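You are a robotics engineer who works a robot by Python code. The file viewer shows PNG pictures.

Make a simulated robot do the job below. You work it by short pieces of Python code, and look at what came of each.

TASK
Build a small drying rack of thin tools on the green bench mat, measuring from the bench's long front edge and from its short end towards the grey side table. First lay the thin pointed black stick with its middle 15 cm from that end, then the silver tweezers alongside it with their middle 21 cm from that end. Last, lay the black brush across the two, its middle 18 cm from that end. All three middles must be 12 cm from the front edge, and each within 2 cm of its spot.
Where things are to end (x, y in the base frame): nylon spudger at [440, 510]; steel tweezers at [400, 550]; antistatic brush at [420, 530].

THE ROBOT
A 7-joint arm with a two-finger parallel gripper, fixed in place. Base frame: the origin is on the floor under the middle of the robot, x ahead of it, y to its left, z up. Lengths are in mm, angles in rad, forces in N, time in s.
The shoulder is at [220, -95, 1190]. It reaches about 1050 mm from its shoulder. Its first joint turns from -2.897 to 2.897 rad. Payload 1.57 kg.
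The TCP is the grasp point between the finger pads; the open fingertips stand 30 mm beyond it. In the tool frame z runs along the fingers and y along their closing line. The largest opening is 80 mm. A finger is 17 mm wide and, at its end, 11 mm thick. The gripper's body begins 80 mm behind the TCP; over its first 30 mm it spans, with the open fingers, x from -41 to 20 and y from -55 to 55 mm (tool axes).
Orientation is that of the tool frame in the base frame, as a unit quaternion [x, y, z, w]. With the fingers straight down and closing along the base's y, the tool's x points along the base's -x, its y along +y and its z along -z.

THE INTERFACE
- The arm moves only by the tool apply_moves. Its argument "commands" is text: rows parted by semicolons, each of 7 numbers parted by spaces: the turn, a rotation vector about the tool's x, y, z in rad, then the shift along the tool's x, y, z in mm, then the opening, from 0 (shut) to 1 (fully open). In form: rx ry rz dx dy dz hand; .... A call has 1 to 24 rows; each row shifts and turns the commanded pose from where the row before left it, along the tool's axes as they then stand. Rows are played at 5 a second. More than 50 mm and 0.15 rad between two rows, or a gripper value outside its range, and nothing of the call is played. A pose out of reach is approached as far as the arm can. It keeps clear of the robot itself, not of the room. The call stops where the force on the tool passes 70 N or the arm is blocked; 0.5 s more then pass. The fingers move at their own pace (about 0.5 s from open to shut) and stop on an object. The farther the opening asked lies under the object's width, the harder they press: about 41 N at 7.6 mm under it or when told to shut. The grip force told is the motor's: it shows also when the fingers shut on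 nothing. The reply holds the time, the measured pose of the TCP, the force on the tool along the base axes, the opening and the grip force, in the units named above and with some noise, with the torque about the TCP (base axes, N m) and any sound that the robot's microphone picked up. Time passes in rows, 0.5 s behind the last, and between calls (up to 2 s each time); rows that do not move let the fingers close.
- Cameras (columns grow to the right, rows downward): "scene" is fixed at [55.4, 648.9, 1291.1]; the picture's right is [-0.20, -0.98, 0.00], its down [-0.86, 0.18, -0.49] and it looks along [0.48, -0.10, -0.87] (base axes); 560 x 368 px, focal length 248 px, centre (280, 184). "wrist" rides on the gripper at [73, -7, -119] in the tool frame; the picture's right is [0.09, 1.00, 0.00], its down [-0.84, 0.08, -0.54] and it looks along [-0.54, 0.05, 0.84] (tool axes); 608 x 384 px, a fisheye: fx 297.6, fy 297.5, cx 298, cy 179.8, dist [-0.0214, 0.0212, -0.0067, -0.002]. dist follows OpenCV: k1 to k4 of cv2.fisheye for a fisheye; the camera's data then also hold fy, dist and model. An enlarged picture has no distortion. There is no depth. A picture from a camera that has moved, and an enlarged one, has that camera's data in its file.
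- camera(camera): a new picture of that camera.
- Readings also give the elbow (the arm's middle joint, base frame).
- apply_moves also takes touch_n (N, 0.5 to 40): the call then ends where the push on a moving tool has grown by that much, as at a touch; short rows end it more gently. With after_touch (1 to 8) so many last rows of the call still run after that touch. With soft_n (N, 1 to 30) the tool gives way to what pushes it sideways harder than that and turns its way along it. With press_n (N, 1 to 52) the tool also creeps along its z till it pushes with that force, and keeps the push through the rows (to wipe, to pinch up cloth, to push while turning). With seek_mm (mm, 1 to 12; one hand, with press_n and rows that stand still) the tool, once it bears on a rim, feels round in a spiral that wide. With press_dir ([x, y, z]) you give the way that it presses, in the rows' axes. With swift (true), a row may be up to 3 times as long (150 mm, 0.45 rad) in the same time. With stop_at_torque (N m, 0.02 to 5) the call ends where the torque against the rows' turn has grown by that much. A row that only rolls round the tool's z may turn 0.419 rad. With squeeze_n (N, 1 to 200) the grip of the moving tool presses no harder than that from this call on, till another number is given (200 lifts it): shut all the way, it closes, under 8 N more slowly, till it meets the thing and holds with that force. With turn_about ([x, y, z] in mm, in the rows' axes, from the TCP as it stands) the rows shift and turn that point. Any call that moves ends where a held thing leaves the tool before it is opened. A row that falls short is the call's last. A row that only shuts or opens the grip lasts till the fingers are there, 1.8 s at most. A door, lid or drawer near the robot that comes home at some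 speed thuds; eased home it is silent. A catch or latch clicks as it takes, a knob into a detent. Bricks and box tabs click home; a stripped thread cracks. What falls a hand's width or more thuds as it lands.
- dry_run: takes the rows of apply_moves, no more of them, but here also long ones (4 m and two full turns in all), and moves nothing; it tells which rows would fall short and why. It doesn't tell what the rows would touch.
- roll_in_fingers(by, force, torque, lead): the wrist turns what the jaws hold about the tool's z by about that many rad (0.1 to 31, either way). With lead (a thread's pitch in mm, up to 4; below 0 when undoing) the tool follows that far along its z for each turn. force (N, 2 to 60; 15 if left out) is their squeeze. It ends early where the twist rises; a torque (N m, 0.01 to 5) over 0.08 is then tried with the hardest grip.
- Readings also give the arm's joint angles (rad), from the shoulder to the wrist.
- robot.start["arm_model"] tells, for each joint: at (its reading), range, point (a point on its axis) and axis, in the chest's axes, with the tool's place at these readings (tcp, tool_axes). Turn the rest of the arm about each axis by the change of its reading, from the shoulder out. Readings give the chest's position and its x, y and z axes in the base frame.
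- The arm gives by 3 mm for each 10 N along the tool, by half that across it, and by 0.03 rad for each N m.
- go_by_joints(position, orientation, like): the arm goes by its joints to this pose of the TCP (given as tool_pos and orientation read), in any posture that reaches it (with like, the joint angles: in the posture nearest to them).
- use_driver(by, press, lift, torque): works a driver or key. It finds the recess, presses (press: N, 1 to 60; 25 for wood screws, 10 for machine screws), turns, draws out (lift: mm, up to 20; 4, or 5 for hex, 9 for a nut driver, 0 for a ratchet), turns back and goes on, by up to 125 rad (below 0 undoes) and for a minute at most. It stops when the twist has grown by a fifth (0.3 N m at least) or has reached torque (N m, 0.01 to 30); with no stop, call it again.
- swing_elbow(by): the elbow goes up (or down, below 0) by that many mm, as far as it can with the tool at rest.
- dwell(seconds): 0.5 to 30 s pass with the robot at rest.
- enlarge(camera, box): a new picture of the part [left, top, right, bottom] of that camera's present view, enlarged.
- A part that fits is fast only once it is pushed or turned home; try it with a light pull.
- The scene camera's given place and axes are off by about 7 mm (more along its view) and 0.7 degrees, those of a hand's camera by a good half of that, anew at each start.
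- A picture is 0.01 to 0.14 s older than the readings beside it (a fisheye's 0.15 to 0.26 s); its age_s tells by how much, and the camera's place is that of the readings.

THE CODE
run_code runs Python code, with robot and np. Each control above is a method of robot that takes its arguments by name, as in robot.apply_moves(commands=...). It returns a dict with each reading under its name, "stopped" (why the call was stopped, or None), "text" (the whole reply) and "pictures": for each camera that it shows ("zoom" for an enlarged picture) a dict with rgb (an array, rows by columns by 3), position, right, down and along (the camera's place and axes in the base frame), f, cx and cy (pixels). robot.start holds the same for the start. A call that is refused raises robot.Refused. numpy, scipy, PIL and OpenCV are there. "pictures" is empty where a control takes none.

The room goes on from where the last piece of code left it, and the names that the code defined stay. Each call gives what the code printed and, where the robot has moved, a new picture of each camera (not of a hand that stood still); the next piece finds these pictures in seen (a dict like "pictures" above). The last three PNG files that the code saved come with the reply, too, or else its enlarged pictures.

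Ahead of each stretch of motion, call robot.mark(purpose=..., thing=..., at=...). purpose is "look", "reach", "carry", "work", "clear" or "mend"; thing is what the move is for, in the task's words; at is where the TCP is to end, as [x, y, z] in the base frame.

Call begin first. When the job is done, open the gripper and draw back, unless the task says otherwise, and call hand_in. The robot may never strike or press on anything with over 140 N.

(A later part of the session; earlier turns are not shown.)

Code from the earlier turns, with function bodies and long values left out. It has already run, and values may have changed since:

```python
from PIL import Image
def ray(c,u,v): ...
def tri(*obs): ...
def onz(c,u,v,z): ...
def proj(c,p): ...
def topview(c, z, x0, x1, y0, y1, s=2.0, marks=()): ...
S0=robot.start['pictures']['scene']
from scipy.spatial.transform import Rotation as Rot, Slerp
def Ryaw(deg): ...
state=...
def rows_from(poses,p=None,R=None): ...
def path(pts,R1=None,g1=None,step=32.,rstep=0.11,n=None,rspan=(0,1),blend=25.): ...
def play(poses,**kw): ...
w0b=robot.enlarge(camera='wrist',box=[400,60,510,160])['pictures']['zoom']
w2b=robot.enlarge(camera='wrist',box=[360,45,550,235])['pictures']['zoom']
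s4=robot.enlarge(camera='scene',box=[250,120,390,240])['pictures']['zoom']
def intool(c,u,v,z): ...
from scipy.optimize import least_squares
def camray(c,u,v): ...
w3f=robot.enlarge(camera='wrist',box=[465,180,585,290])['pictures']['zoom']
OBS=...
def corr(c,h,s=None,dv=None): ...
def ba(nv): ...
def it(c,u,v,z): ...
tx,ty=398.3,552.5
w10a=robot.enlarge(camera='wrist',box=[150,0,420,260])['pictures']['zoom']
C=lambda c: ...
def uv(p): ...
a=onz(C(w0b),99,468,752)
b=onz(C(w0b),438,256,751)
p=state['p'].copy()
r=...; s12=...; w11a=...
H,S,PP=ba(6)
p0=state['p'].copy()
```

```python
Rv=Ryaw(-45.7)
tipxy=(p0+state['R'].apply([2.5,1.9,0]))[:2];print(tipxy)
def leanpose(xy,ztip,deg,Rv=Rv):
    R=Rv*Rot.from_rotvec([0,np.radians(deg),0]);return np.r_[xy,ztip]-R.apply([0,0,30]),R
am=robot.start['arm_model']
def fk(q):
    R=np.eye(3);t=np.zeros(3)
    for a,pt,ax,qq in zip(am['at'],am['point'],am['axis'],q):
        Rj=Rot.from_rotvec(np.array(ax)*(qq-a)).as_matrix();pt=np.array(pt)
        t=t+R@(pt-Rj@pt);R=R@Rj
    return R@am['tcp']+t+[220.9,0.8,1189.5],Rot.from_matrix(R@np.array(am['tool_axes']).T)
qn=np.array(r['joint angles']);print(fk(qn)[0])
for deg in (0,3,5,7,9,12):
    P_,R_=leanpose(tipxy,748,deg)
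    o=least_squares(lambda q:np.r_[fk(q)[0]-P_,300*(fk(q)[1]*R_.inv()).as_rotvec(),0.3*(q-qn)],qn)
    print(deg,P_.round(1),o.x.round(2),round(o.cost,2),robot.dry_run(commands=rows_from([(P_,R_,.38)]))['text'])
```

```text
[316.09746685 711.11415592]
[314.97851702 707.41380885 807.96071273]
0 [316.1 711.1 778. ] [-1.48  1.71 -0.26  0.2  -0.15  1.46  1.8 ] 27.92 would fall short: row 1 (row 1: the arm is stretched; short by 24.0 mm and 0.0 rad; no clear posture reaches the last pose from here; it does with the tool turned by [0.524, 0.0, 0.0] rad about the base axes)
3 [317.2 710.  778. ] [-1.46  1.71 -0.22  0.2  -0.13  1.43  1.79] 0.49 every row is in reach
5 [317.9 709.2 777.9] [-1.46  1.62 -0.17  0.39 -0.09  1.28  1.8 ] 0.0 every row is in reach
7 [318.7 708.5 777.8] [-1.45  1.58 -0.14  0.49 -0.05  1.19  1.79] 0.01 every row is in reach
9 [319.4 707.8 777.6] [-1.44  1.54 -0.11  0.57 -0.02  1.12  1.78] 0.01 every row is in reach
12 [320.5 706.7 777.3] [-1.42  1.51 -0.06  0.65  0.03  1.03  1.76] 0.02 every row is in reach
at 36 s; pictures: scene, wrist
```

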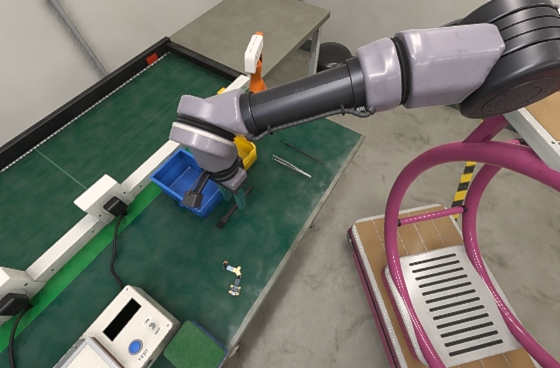

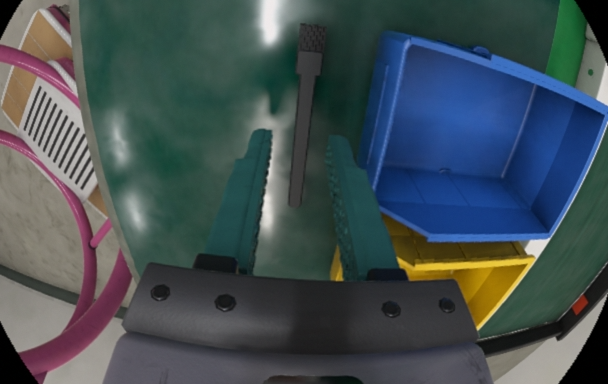

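```python
P_,Rb=leanpose(tipxy,751.5,8)
robot.mark(purpose='reach',thing='black brush',at=[float(a) for a in P_])
ps=[]
for f,z in ((0.3,773),(0.65,768),(0.9,762.5),(1,757.5)):
    a,b=leanpose(p0[:2]+(tipxy-p0[:2])*f,z,8*f);ps.append((a,b,.38))
ps2=[(*leanpose(tipxy,z,8),.38) for z in (755.5,754,752.5,751,749.5,748,746.5)]
d=robot.dry_run(commands=rows_from(ps+ps2))['text'];print(d)
if d.startswith('every'):
    r=play(ps)
    r=play(ps2,touch_n=3.5)
    w12a=robot.enlarge(camera='wrist',box=[180,0,440,250])['pictures']['zoom']
    s13=robot.enlarge(camera='scene',box=[195,175,285,235])['pictures']['zoom']
```

```text
every row is in reach
t: 36.9
tool_pos: [319.7, 708.7, 786.9]
orientation: [0.387, 0.919, 0.028, -0.065]
force: [-0.4, 0.5, -0.2]
torque: [-0.01, 0.0, 0.01]
grip_width: 30.8
gripper_force: 0.1
joint angles: [-1.45, 1.522, -0.117, 0.581, -0.03, 1.129, 1.791]
elbow: [276.5, 338.9, 1170.2]
joints allow a turn about the tool's z of: [1.396, -5.061]
chest position: [221.1, 1.1, 1189.3]
chest axes: [[1.0, 0.0, -0.0007], [0.0, 1.0, -0.0012], [0.0007, 0.0012, 1.0]]
cmd [319.  708.1 787.2] rot err deg [0.13 0.04 0.02]
t: 38.6
tool_pos: [317.8, 709.2, 780.2]
orientation: [0.387, 0.919, 0.028, -0.066]
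force: [-0.5, 1.0, 2.1]
torque: [-0.02, 0.02, 0.02]
grip_width: 30.6
gripper_force: 0.3
joint angles: [-1.449, 1.538, -0.117, 0.564, -0.03, 1.133, 1.791]
elbow: [278.7, 335.0, 1162.6]
joints allow a turn about the tool's z of: [1.396, -5.061]
chest position: [221.0, 1.0, 1189.3]
chest axes: [[1.0, 0.0, -0.0007], [0.0, 1.0, -0.0012], [0.0007, 0.0012, 1.0]]
stopped in row 6: the force on the tool changed by as much as was asked; the commanded pose now lies on the row's line, as far along as the tool got
cmd [317.8 709.2 780.2] rot err deg [0.18 0.14 0.03]
at 39 s; pictures: scene, wrist, 093_zoom.png, 094_zoom.png
```

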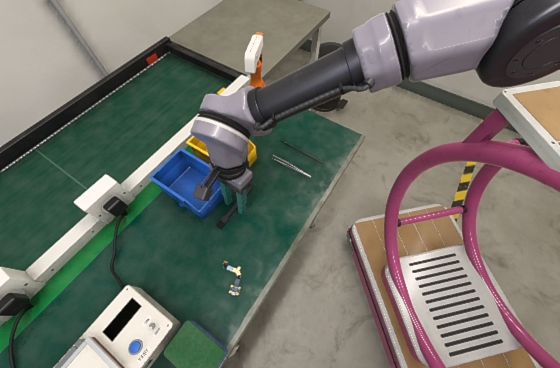

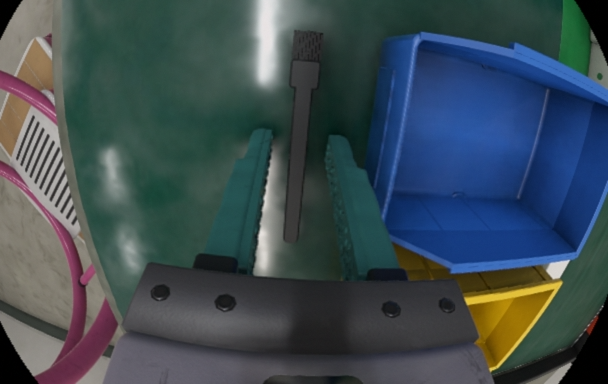

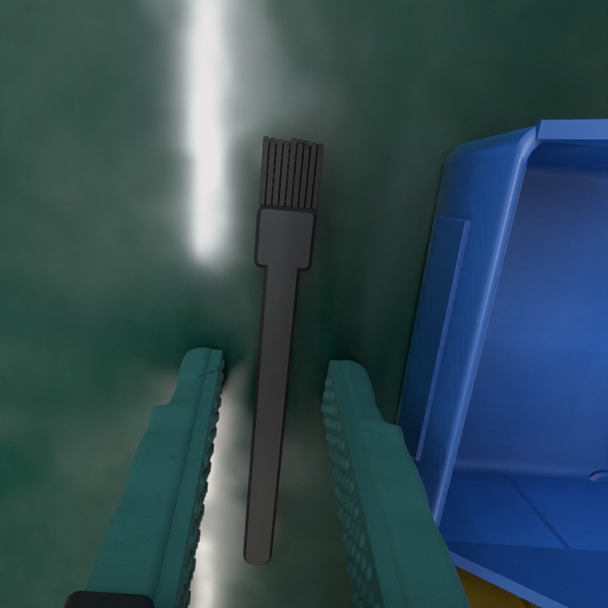

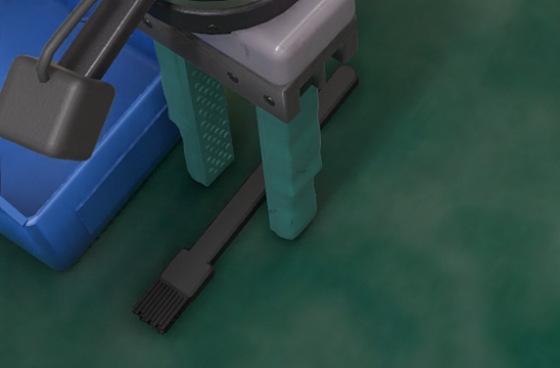

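```python
state['p']=np.array([319.0,708.7,780.0])
q=state['p']+[0,0,0.7]
r=play([(q,Rb,0.0),(q,Rb,0.0)],squeeze_n=15)
w13a=robot.enlarge(camera='wrist',box=[180,0,440,250])['pictures']['zoom']
s14=robot.enlarge(camera='scene',box=[195,175,285,235])['pictures']['zoom']
s15=robot.enlarge(camera='scene',box=[255,120,345,185])['pictures']['zoom']
print(it(w12a,257,564,753),it(w12a,294,140,753))
```

```text
t: 40.8
tool_pos: [317.9, 709.2, 780.5]
orientation: [0.388, 0.919, 0.027, -0.064]
force: [-0.4, -0.3, -0.2]
torque: [-0.01, 0.01, 0.0]
grip_width: 9.0
gripper_force: 22.2
joint angles: [-1.45, 1.539, -0.12, 0.56, -0.033, 1.138, 1.792]
elbow: [278.7, 335.0, 1162.6]
joints allow a turn about the tool's z of: [1.396, -5.061]
chest position: [221.0, 1.1, 1189.3]
chest axes: [[1.0, 0.0, -0.0007], [0.0, 1.0, -0.0012], [0.0007, 0.0012, 1.0]]
cmd [319.  708.7 780.7] rot err deg [-0.03 -0.02 -0.08]
(array([361.6, 666. , 753. ]), array([-64.8,   0.4,  17.8])) (array([269.6, 758.1, 753. ]), array([64. , -1.2, 36.3]))
at 41 s; pictures: scene, wrist, 097_zoom.png, 098_zoom.png, 099_zoom.png
```

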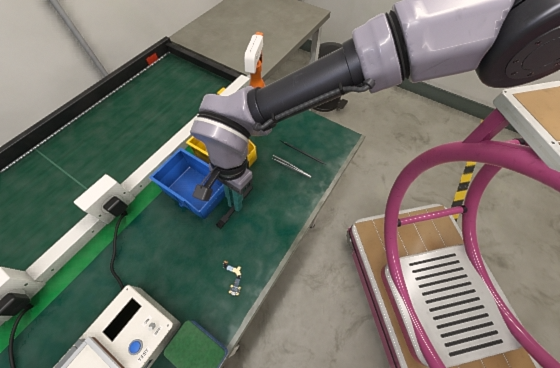

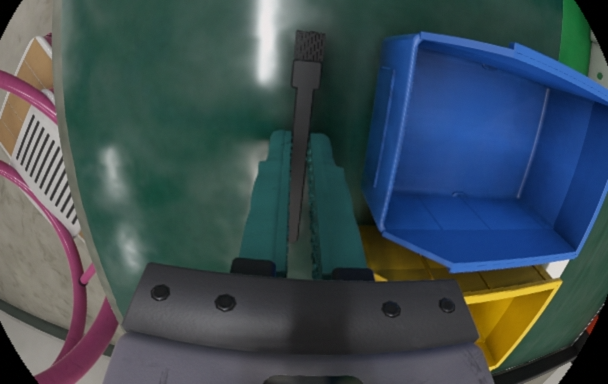

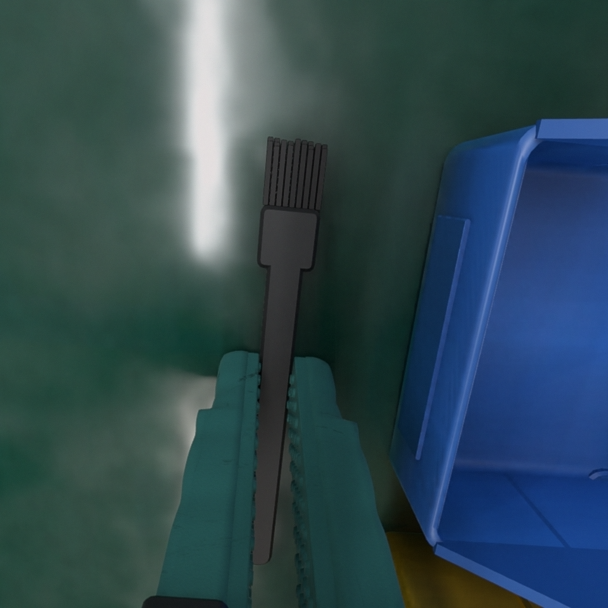

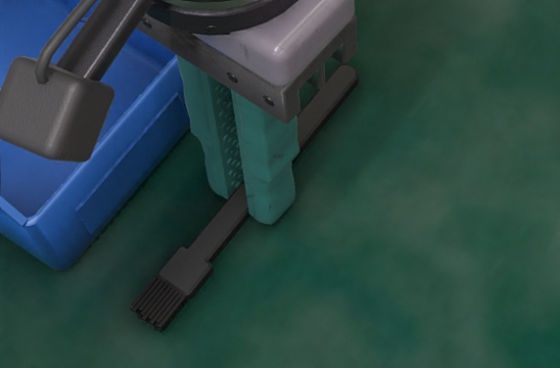

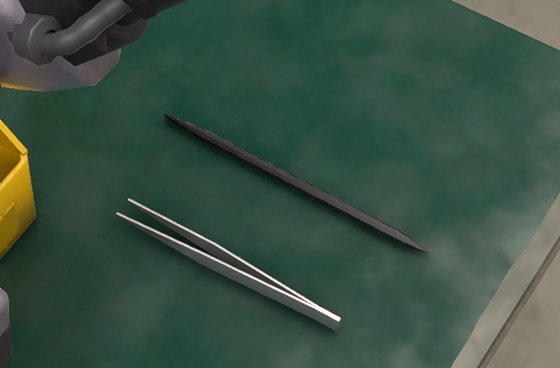

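```python
top=onz(C(w2b),297,136,PP['heel'][2]);print('heel top',top,[ (z,uv(onz(C(w2b),274,132,z))[0]-uv(top)[0]) for z in (742,743,744,745)])
bxy=np.array([419.0,532.3]);Rv2=Ryaw(-45)
Ph,Rp=leanpose(bxy,768,11.5,Rv2);Pe,_=leanpose(bxy,758.5,11.5,Rv2)
robot.mark(purpose='carry',thing='black brush',at=[float(a) for a in Pe])
p=state['p']
ps=path([(p[0],p[1]-2,826),(Ph[0],Ph[1],826),Ph],Rp,0.0,step=24,blend=24,rspan=(0.15,0.85))
d=robot.dry_run(commands=rows_from(ps))['text'];print(d)
if d.startswith('every'):
    r=play(ps)
    w14a=robot.enlarge(camera='wrist',box=[140,0,460,270])['pictures']['zoom']
    s16=robot.enlarge(camera='scene',box=[255,120,345,185])['pictures']['zoom']
```

```text
heel top [216.8 552.4 752.9] [(742, np.float64(1.0999999999999943)), (743, np.float64(0.39999999999997726)), (744, np.float64(-0.20000000000001705)), (745, np.float64(-0.8000000000000114))]
every row is in reach
t: 44.2
tool_pos: [422.5, 527.4, 798.6]
orientation: [0.38, 0.92, 0.038, -0.093]
force: [0.0, 0.7, -0.4]
torque: [0.01, 0.0, 0.01]
grip_width: 9.0
gripper_force: 22.4
joint angles: [-1.154, 1.136, 0.061, 1.499, 0.175, 0.518, 1.557]
elbow: [382.2, 282.1, 1336.9]
joints allow a turn about the tool's z of: [2.269, -5.411]
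chest position: [221.2, 0.7, 1189.2]
chest axes: [[1.0, -0.0001, -0.0008], [0.0001, 1.0, -0.0009], [0.0008, 0.0009, 1.0]]
cmd [423.2 528.1 797.4] rot err deg [-0.01  0.05  0.12]
at 44 s; pictures: scene, wrist, 103_zoom.png, 104_zoom.png
```

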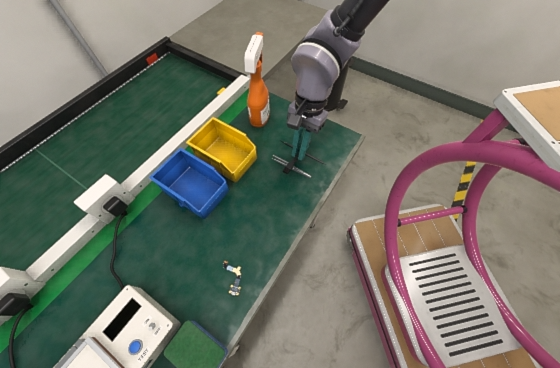

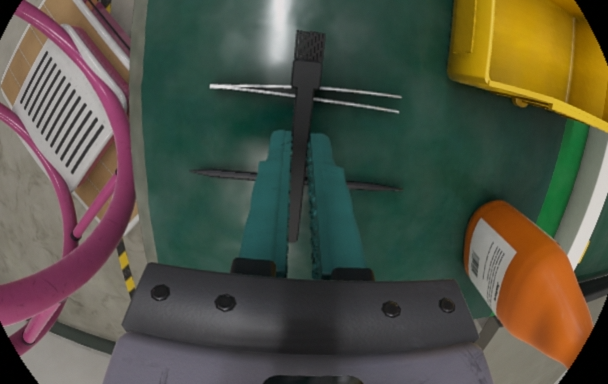

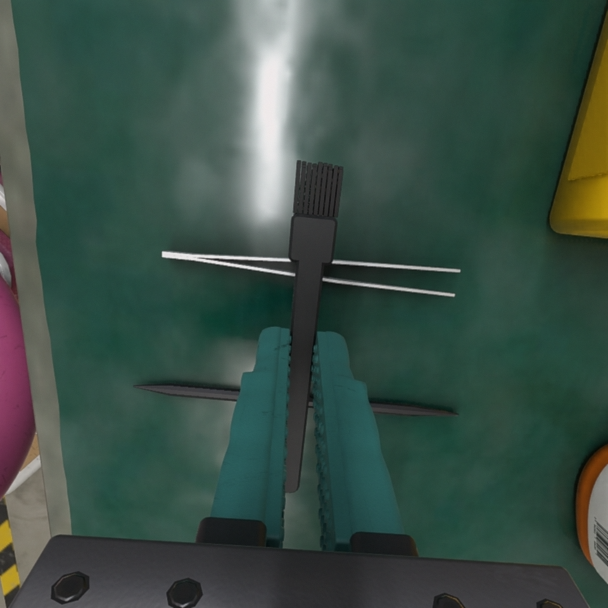

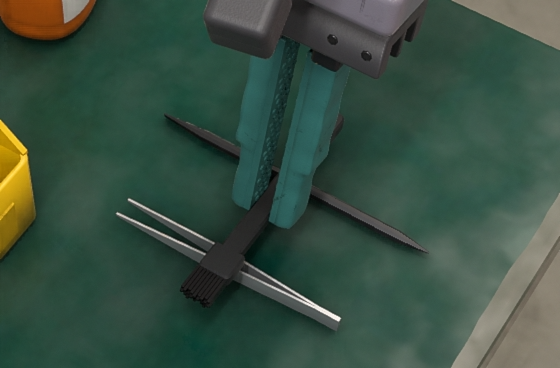

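```python
cc=C(w14a);tip=cc['tcp']+cc['Rt']@[0,0,30];print('tip',tip.round(1),uv(tip))
for n,u_,v_,z in (('tw outer',335,263,756),('tw inner',326,279,756),('tw heel',162,254,756),('tw tips',457,283,753),('stick tip',134,386,750),('stick end',459,413,750),('head step',312,262,774),('bristle',319,163,774),('handle end',292,491,768),('front edge',13,250,748),('front edge',48,520,748)):
    p_=onz(cc,u_,v_,z);print(n,p_,uv(p_))
```

```text
tip [417.6 531.7 767.6] [ 80.7 671.3 767.6]
tw outer [401.7 562.2 756. ] [113.5 681.6 756. ]
tw inner [404.2 555.8 756. ] [107.2 678.8 756. ]
tw heel [356.6 512.9 756. ] [110.5 614.8 756. ]
tw tips [439.8 595.8 753. ] [110.3 732.3 753. ]
stick tip [386.6 461.8 750. ] [ 53.2 599.9 750. ]
stick end [491.1 566.1 750. ] [ 53.  747.6 750. ]
head step [394.3 555.5 774. ] [114.  671.6 774. ]
bristle [371.9 576.5 774. ] [144.7 670.6 774. ]
handle end [464.5 487.8 768. ] [ 16.5 673.4 768. ]
front edge [316.7 466.5 748. ] [105.9 553.8 748. ]
front edge [408.  374.7 748. ] [-23.5 553.5 748. ]
at 44 s; pictures: none, as the robot has not moved
```

```python
b2=bxy+np.array([-1,1])*2.1
Pe,_=leanpose(b2,758,11.5,Rv2)
robot.mark(purpose='carry',thing='black brush',at=[float(a) for a in Pe])
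ps=[(*leanpose((bxy+b2)/2,765.5,11.5,Rv2),0.0)]+[(*leanpose(b2,z,11.5,Rv2),0.0) for z in (763,761.3,760.2,759.2,758.3,757.4,756.5,755.6)]
r=play(ps,touch_n=1.8)
w15a=robot.enlarge(camera='wrist',box=[140,0,460,270])['pictures']['zoom']
s17=robot.enlarge(camera='scene',box=[255,120,345,185])['pictures']['zoom']
```

```text
t: 46.3
tool_pos: [421.0, 530.4, 788.4]
orientation: [0.38, 0.92, 0.038, -0.092]
force: [0.0, -0.9, 0.2]
torque: [-0.01, -0.01, 0.02]
grip_width: 9.0
gripper_force: 22.8
joint angles: [-1.159, 1.157, 0.059, 1.482, 0.176, 0.513, 1.559]
elbow: [379.0, 286.2, 1325.2]
joints allow a turn about the tool's z of: [2.269, -5.411]
chest position: [221.2, 0.7, 1189.2]
chest axes: [[1.0, 0.0, -0.0008], [0.0, 1.0, -0.0009], [0.0008, 0.0009, 1.0]]
stopped in row 8: the force on the tool changed by as much as was asked; the commanded pose now lies on the row's line, as far along as the tool got
cmd [421.  530.4 788.4] rot err deg [-0.06 -0.06  0.11]
at 46 s; pictures: scene, wrist, 107_zoom.png, 108_zoom.png
```

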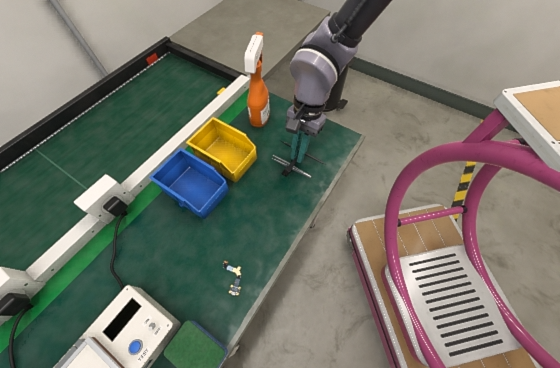

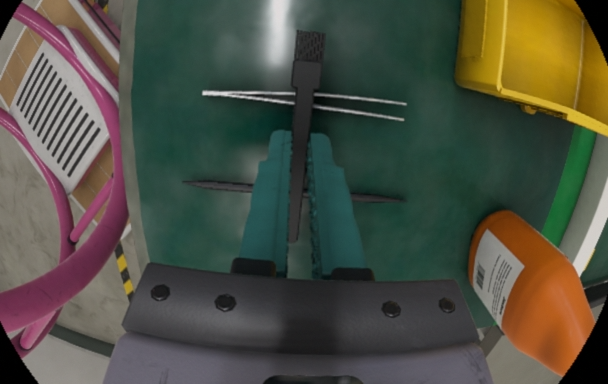

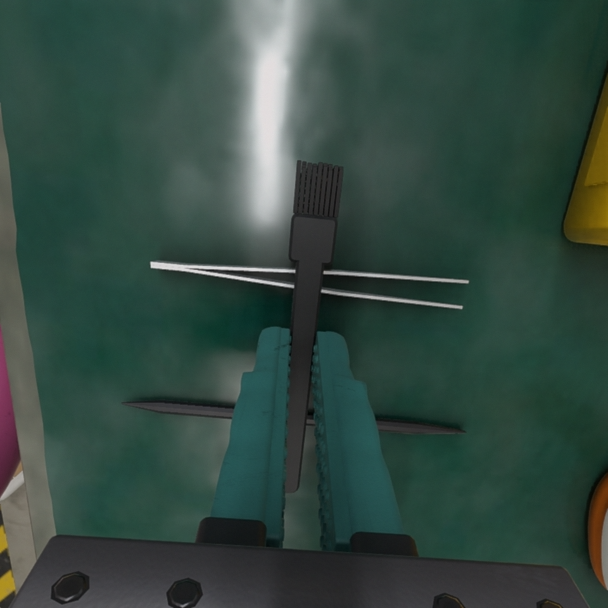

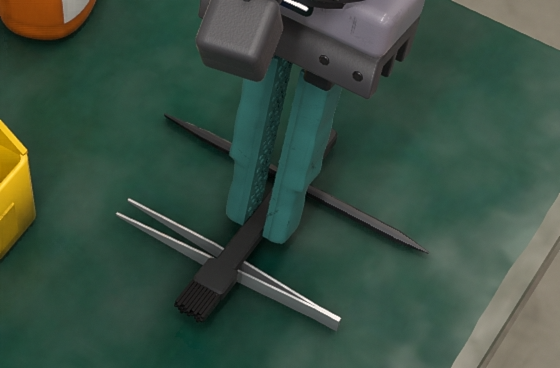

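```python
p=state['p'].copy()
robot.mark(purpose='clear',thing='black brush',at=[415,495,910])
r=play([(p,Rp,0.2),(p,Rp,0.4)])
if r['grip_width']>20:
    r=play(path([p+[0,0,50],(415,495,910)],Rp,1.0,step=26,rspan=(0.2,1)))
    w16a=robot.enlarge(camera='wrist',box=[240,0,440,170])['pictures']['zoom']
    s18=robot.enlarge(camera='scene',box=[255,120,345,185])['pictures']['zoom']
```

```text
t: 47.5
tool_pos: [420.9, 530.1, 788.7]
orientation: [0.38, 0.92, 0.037, -0.092]
force: [-0.6, -0.2, -0.3]
mean force: [0.12, -0.2, 0.26]
torque: [0.05, 0.05, 0.0]
grip_width: 31.6
gripper_force: 0.0
joint angles: [-1.159, 1.155, 0.058, 1.482, 0.176, 0.517, 1.559]
elbow: [386.1, 286.7, 1327.7]
joints allow a turn about the tool's z of: [2.269, -5.411]
chest position: [221.2, 0.7, 1189.2]
chest axes: [[1.0, 0.0, -0.0008], [0.0, 1.0, -0.0009], [0.0008, 0.0009, 1.0]]
cmd [421.  530.4 788.4] rot err deg [-0.16 -0.01  0.13]
t: 49.3
tool_pos: [414.4, 494.3, 910.1]
orientation: [0.381, 0.919, 0.039, -0.093]
force: [0.3, 0.6, -0.1]
torque: [0.0, 0.01, 0.03]
grip_width: 79.9
gripper_force: 0.1
joint angles: [-1.154, 0.88, 0.045, 1.702, 0.171, 0.579, 1.543]
elbow: [362.9, 234.7, 1433.2]
joints allow a turn about the tool's z of: [2.443, -5.411]
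chest position: [223.0, 0.7, 1189.1]
chest axes: [[1.0, 0.0, -0.0008], [0.0, 1.0, -0.0008], [0.0008, 0.0008, 1.0]]
cmd [415. 495. 910.] rot err deg [ 0.09  0.02 -0.04]
at 49 s; pictures: scene, wrist, 112_zoom.png, 113_zoom.png
```

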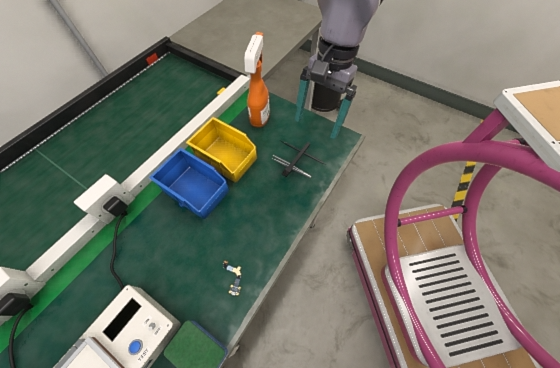

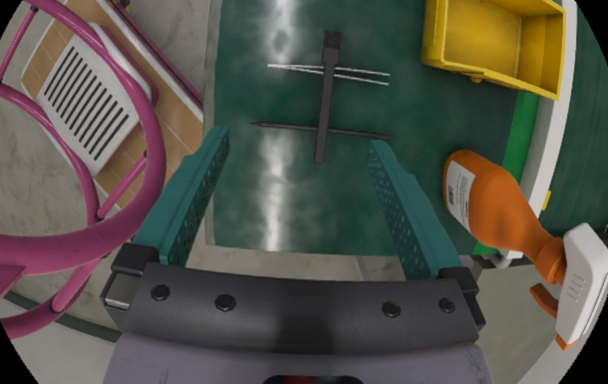

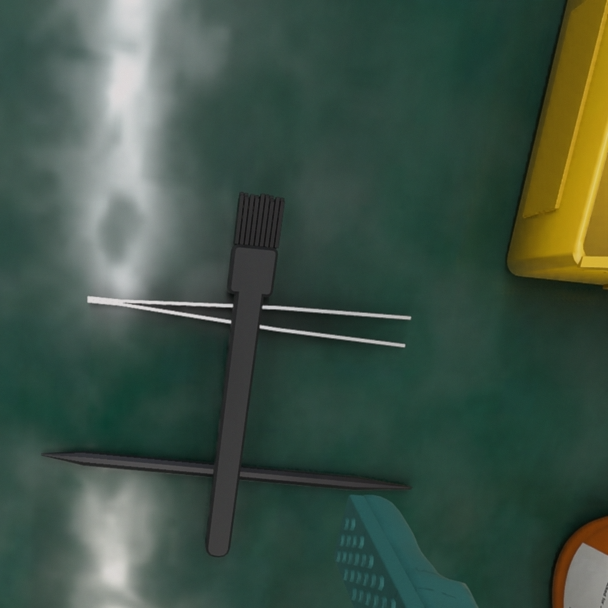

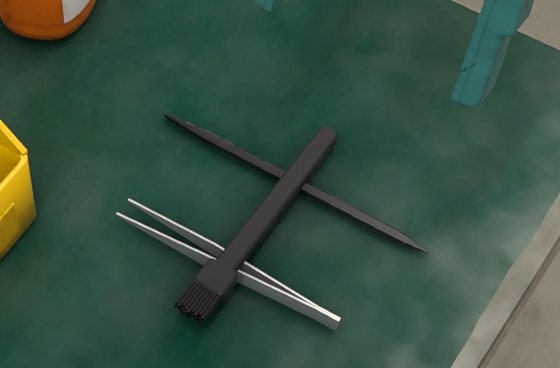

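```python
Wf=C(robot.camera(camera='wrist')['pictures']['wrist']);cc=C(w16a)
cor=onz(Wf,205,245,748);print('corner',cor,uv(cor),'front',uv(onz(Wf,205,60,748)),'end',uv(onz(Wf,380,256,748)),'scene corner',uv(onz(C(s4),418,48,746)))
for n,a,b in (('stick',(42,454,751),(411,488,751)),('tweezers',(88,299,757),(408,332,754)),('brush',(217,556,757),(262,196,763))):
    A=onz(cc,*a);B=onz(cc,*b);m=(A+B)/2;print(n,m.round(0),'from end, front:',(uv(m)-uv(cor))[:2].round(0),'len',np.linalg.norm(A-B).round(0))
Sf=robot.camera(camera='scene')['pictures']['scene']
Image.fromarray(np.vstack([S0['rgb'],Sf['rgb']])).resize((840,1104)).save('cmp.png')
```

```text
corner [458.6 313.8 748. ] [-102.4  546.2  748. ] front [111.3 547.4 748. ] end [-102.1  764.   748. ] scene corner [-98.4 551.3 746. ]
stick [441. 510. 751.] from end, front: [151. 126.] len 151.0
tweezers [399. 552. 756.] from end, front: [210. 126.] len 120.0
brush [417. 531. 760.] from end, front: [183. 124.] len 132.0
at 49 s; pictures: cmp.png
```

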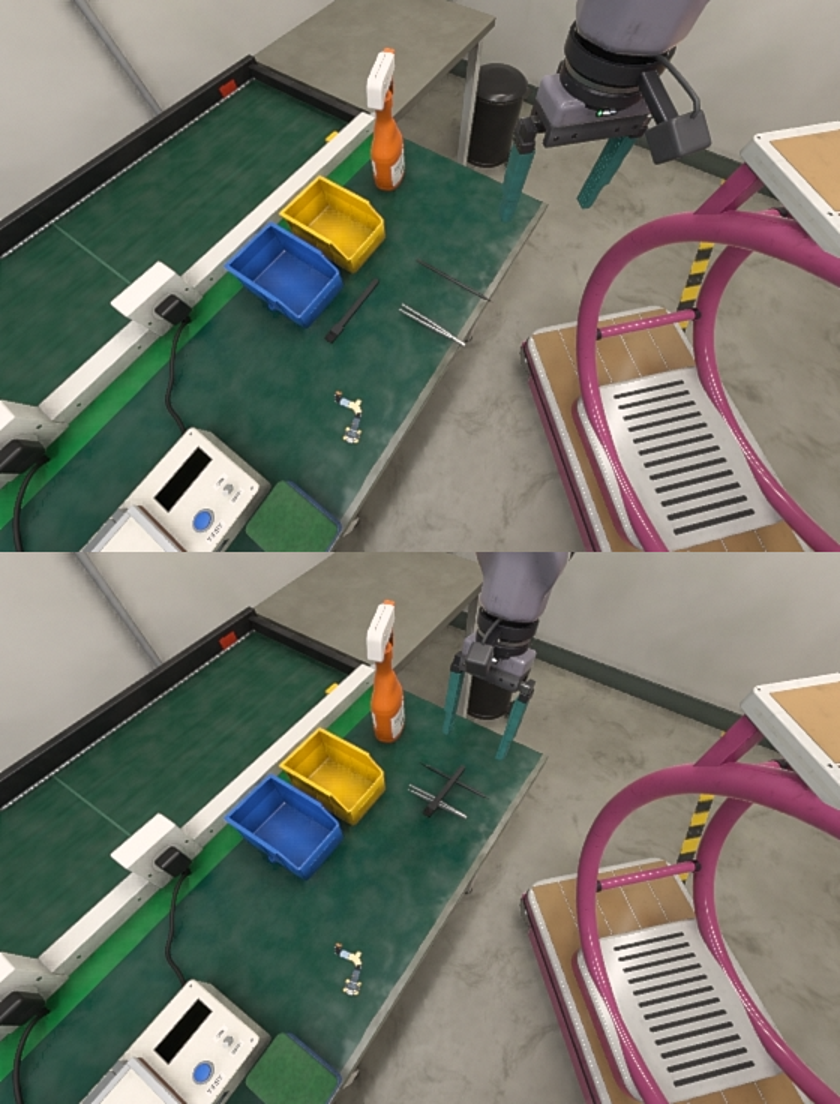

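Request:
hand_in()

```text
Handed in.
```

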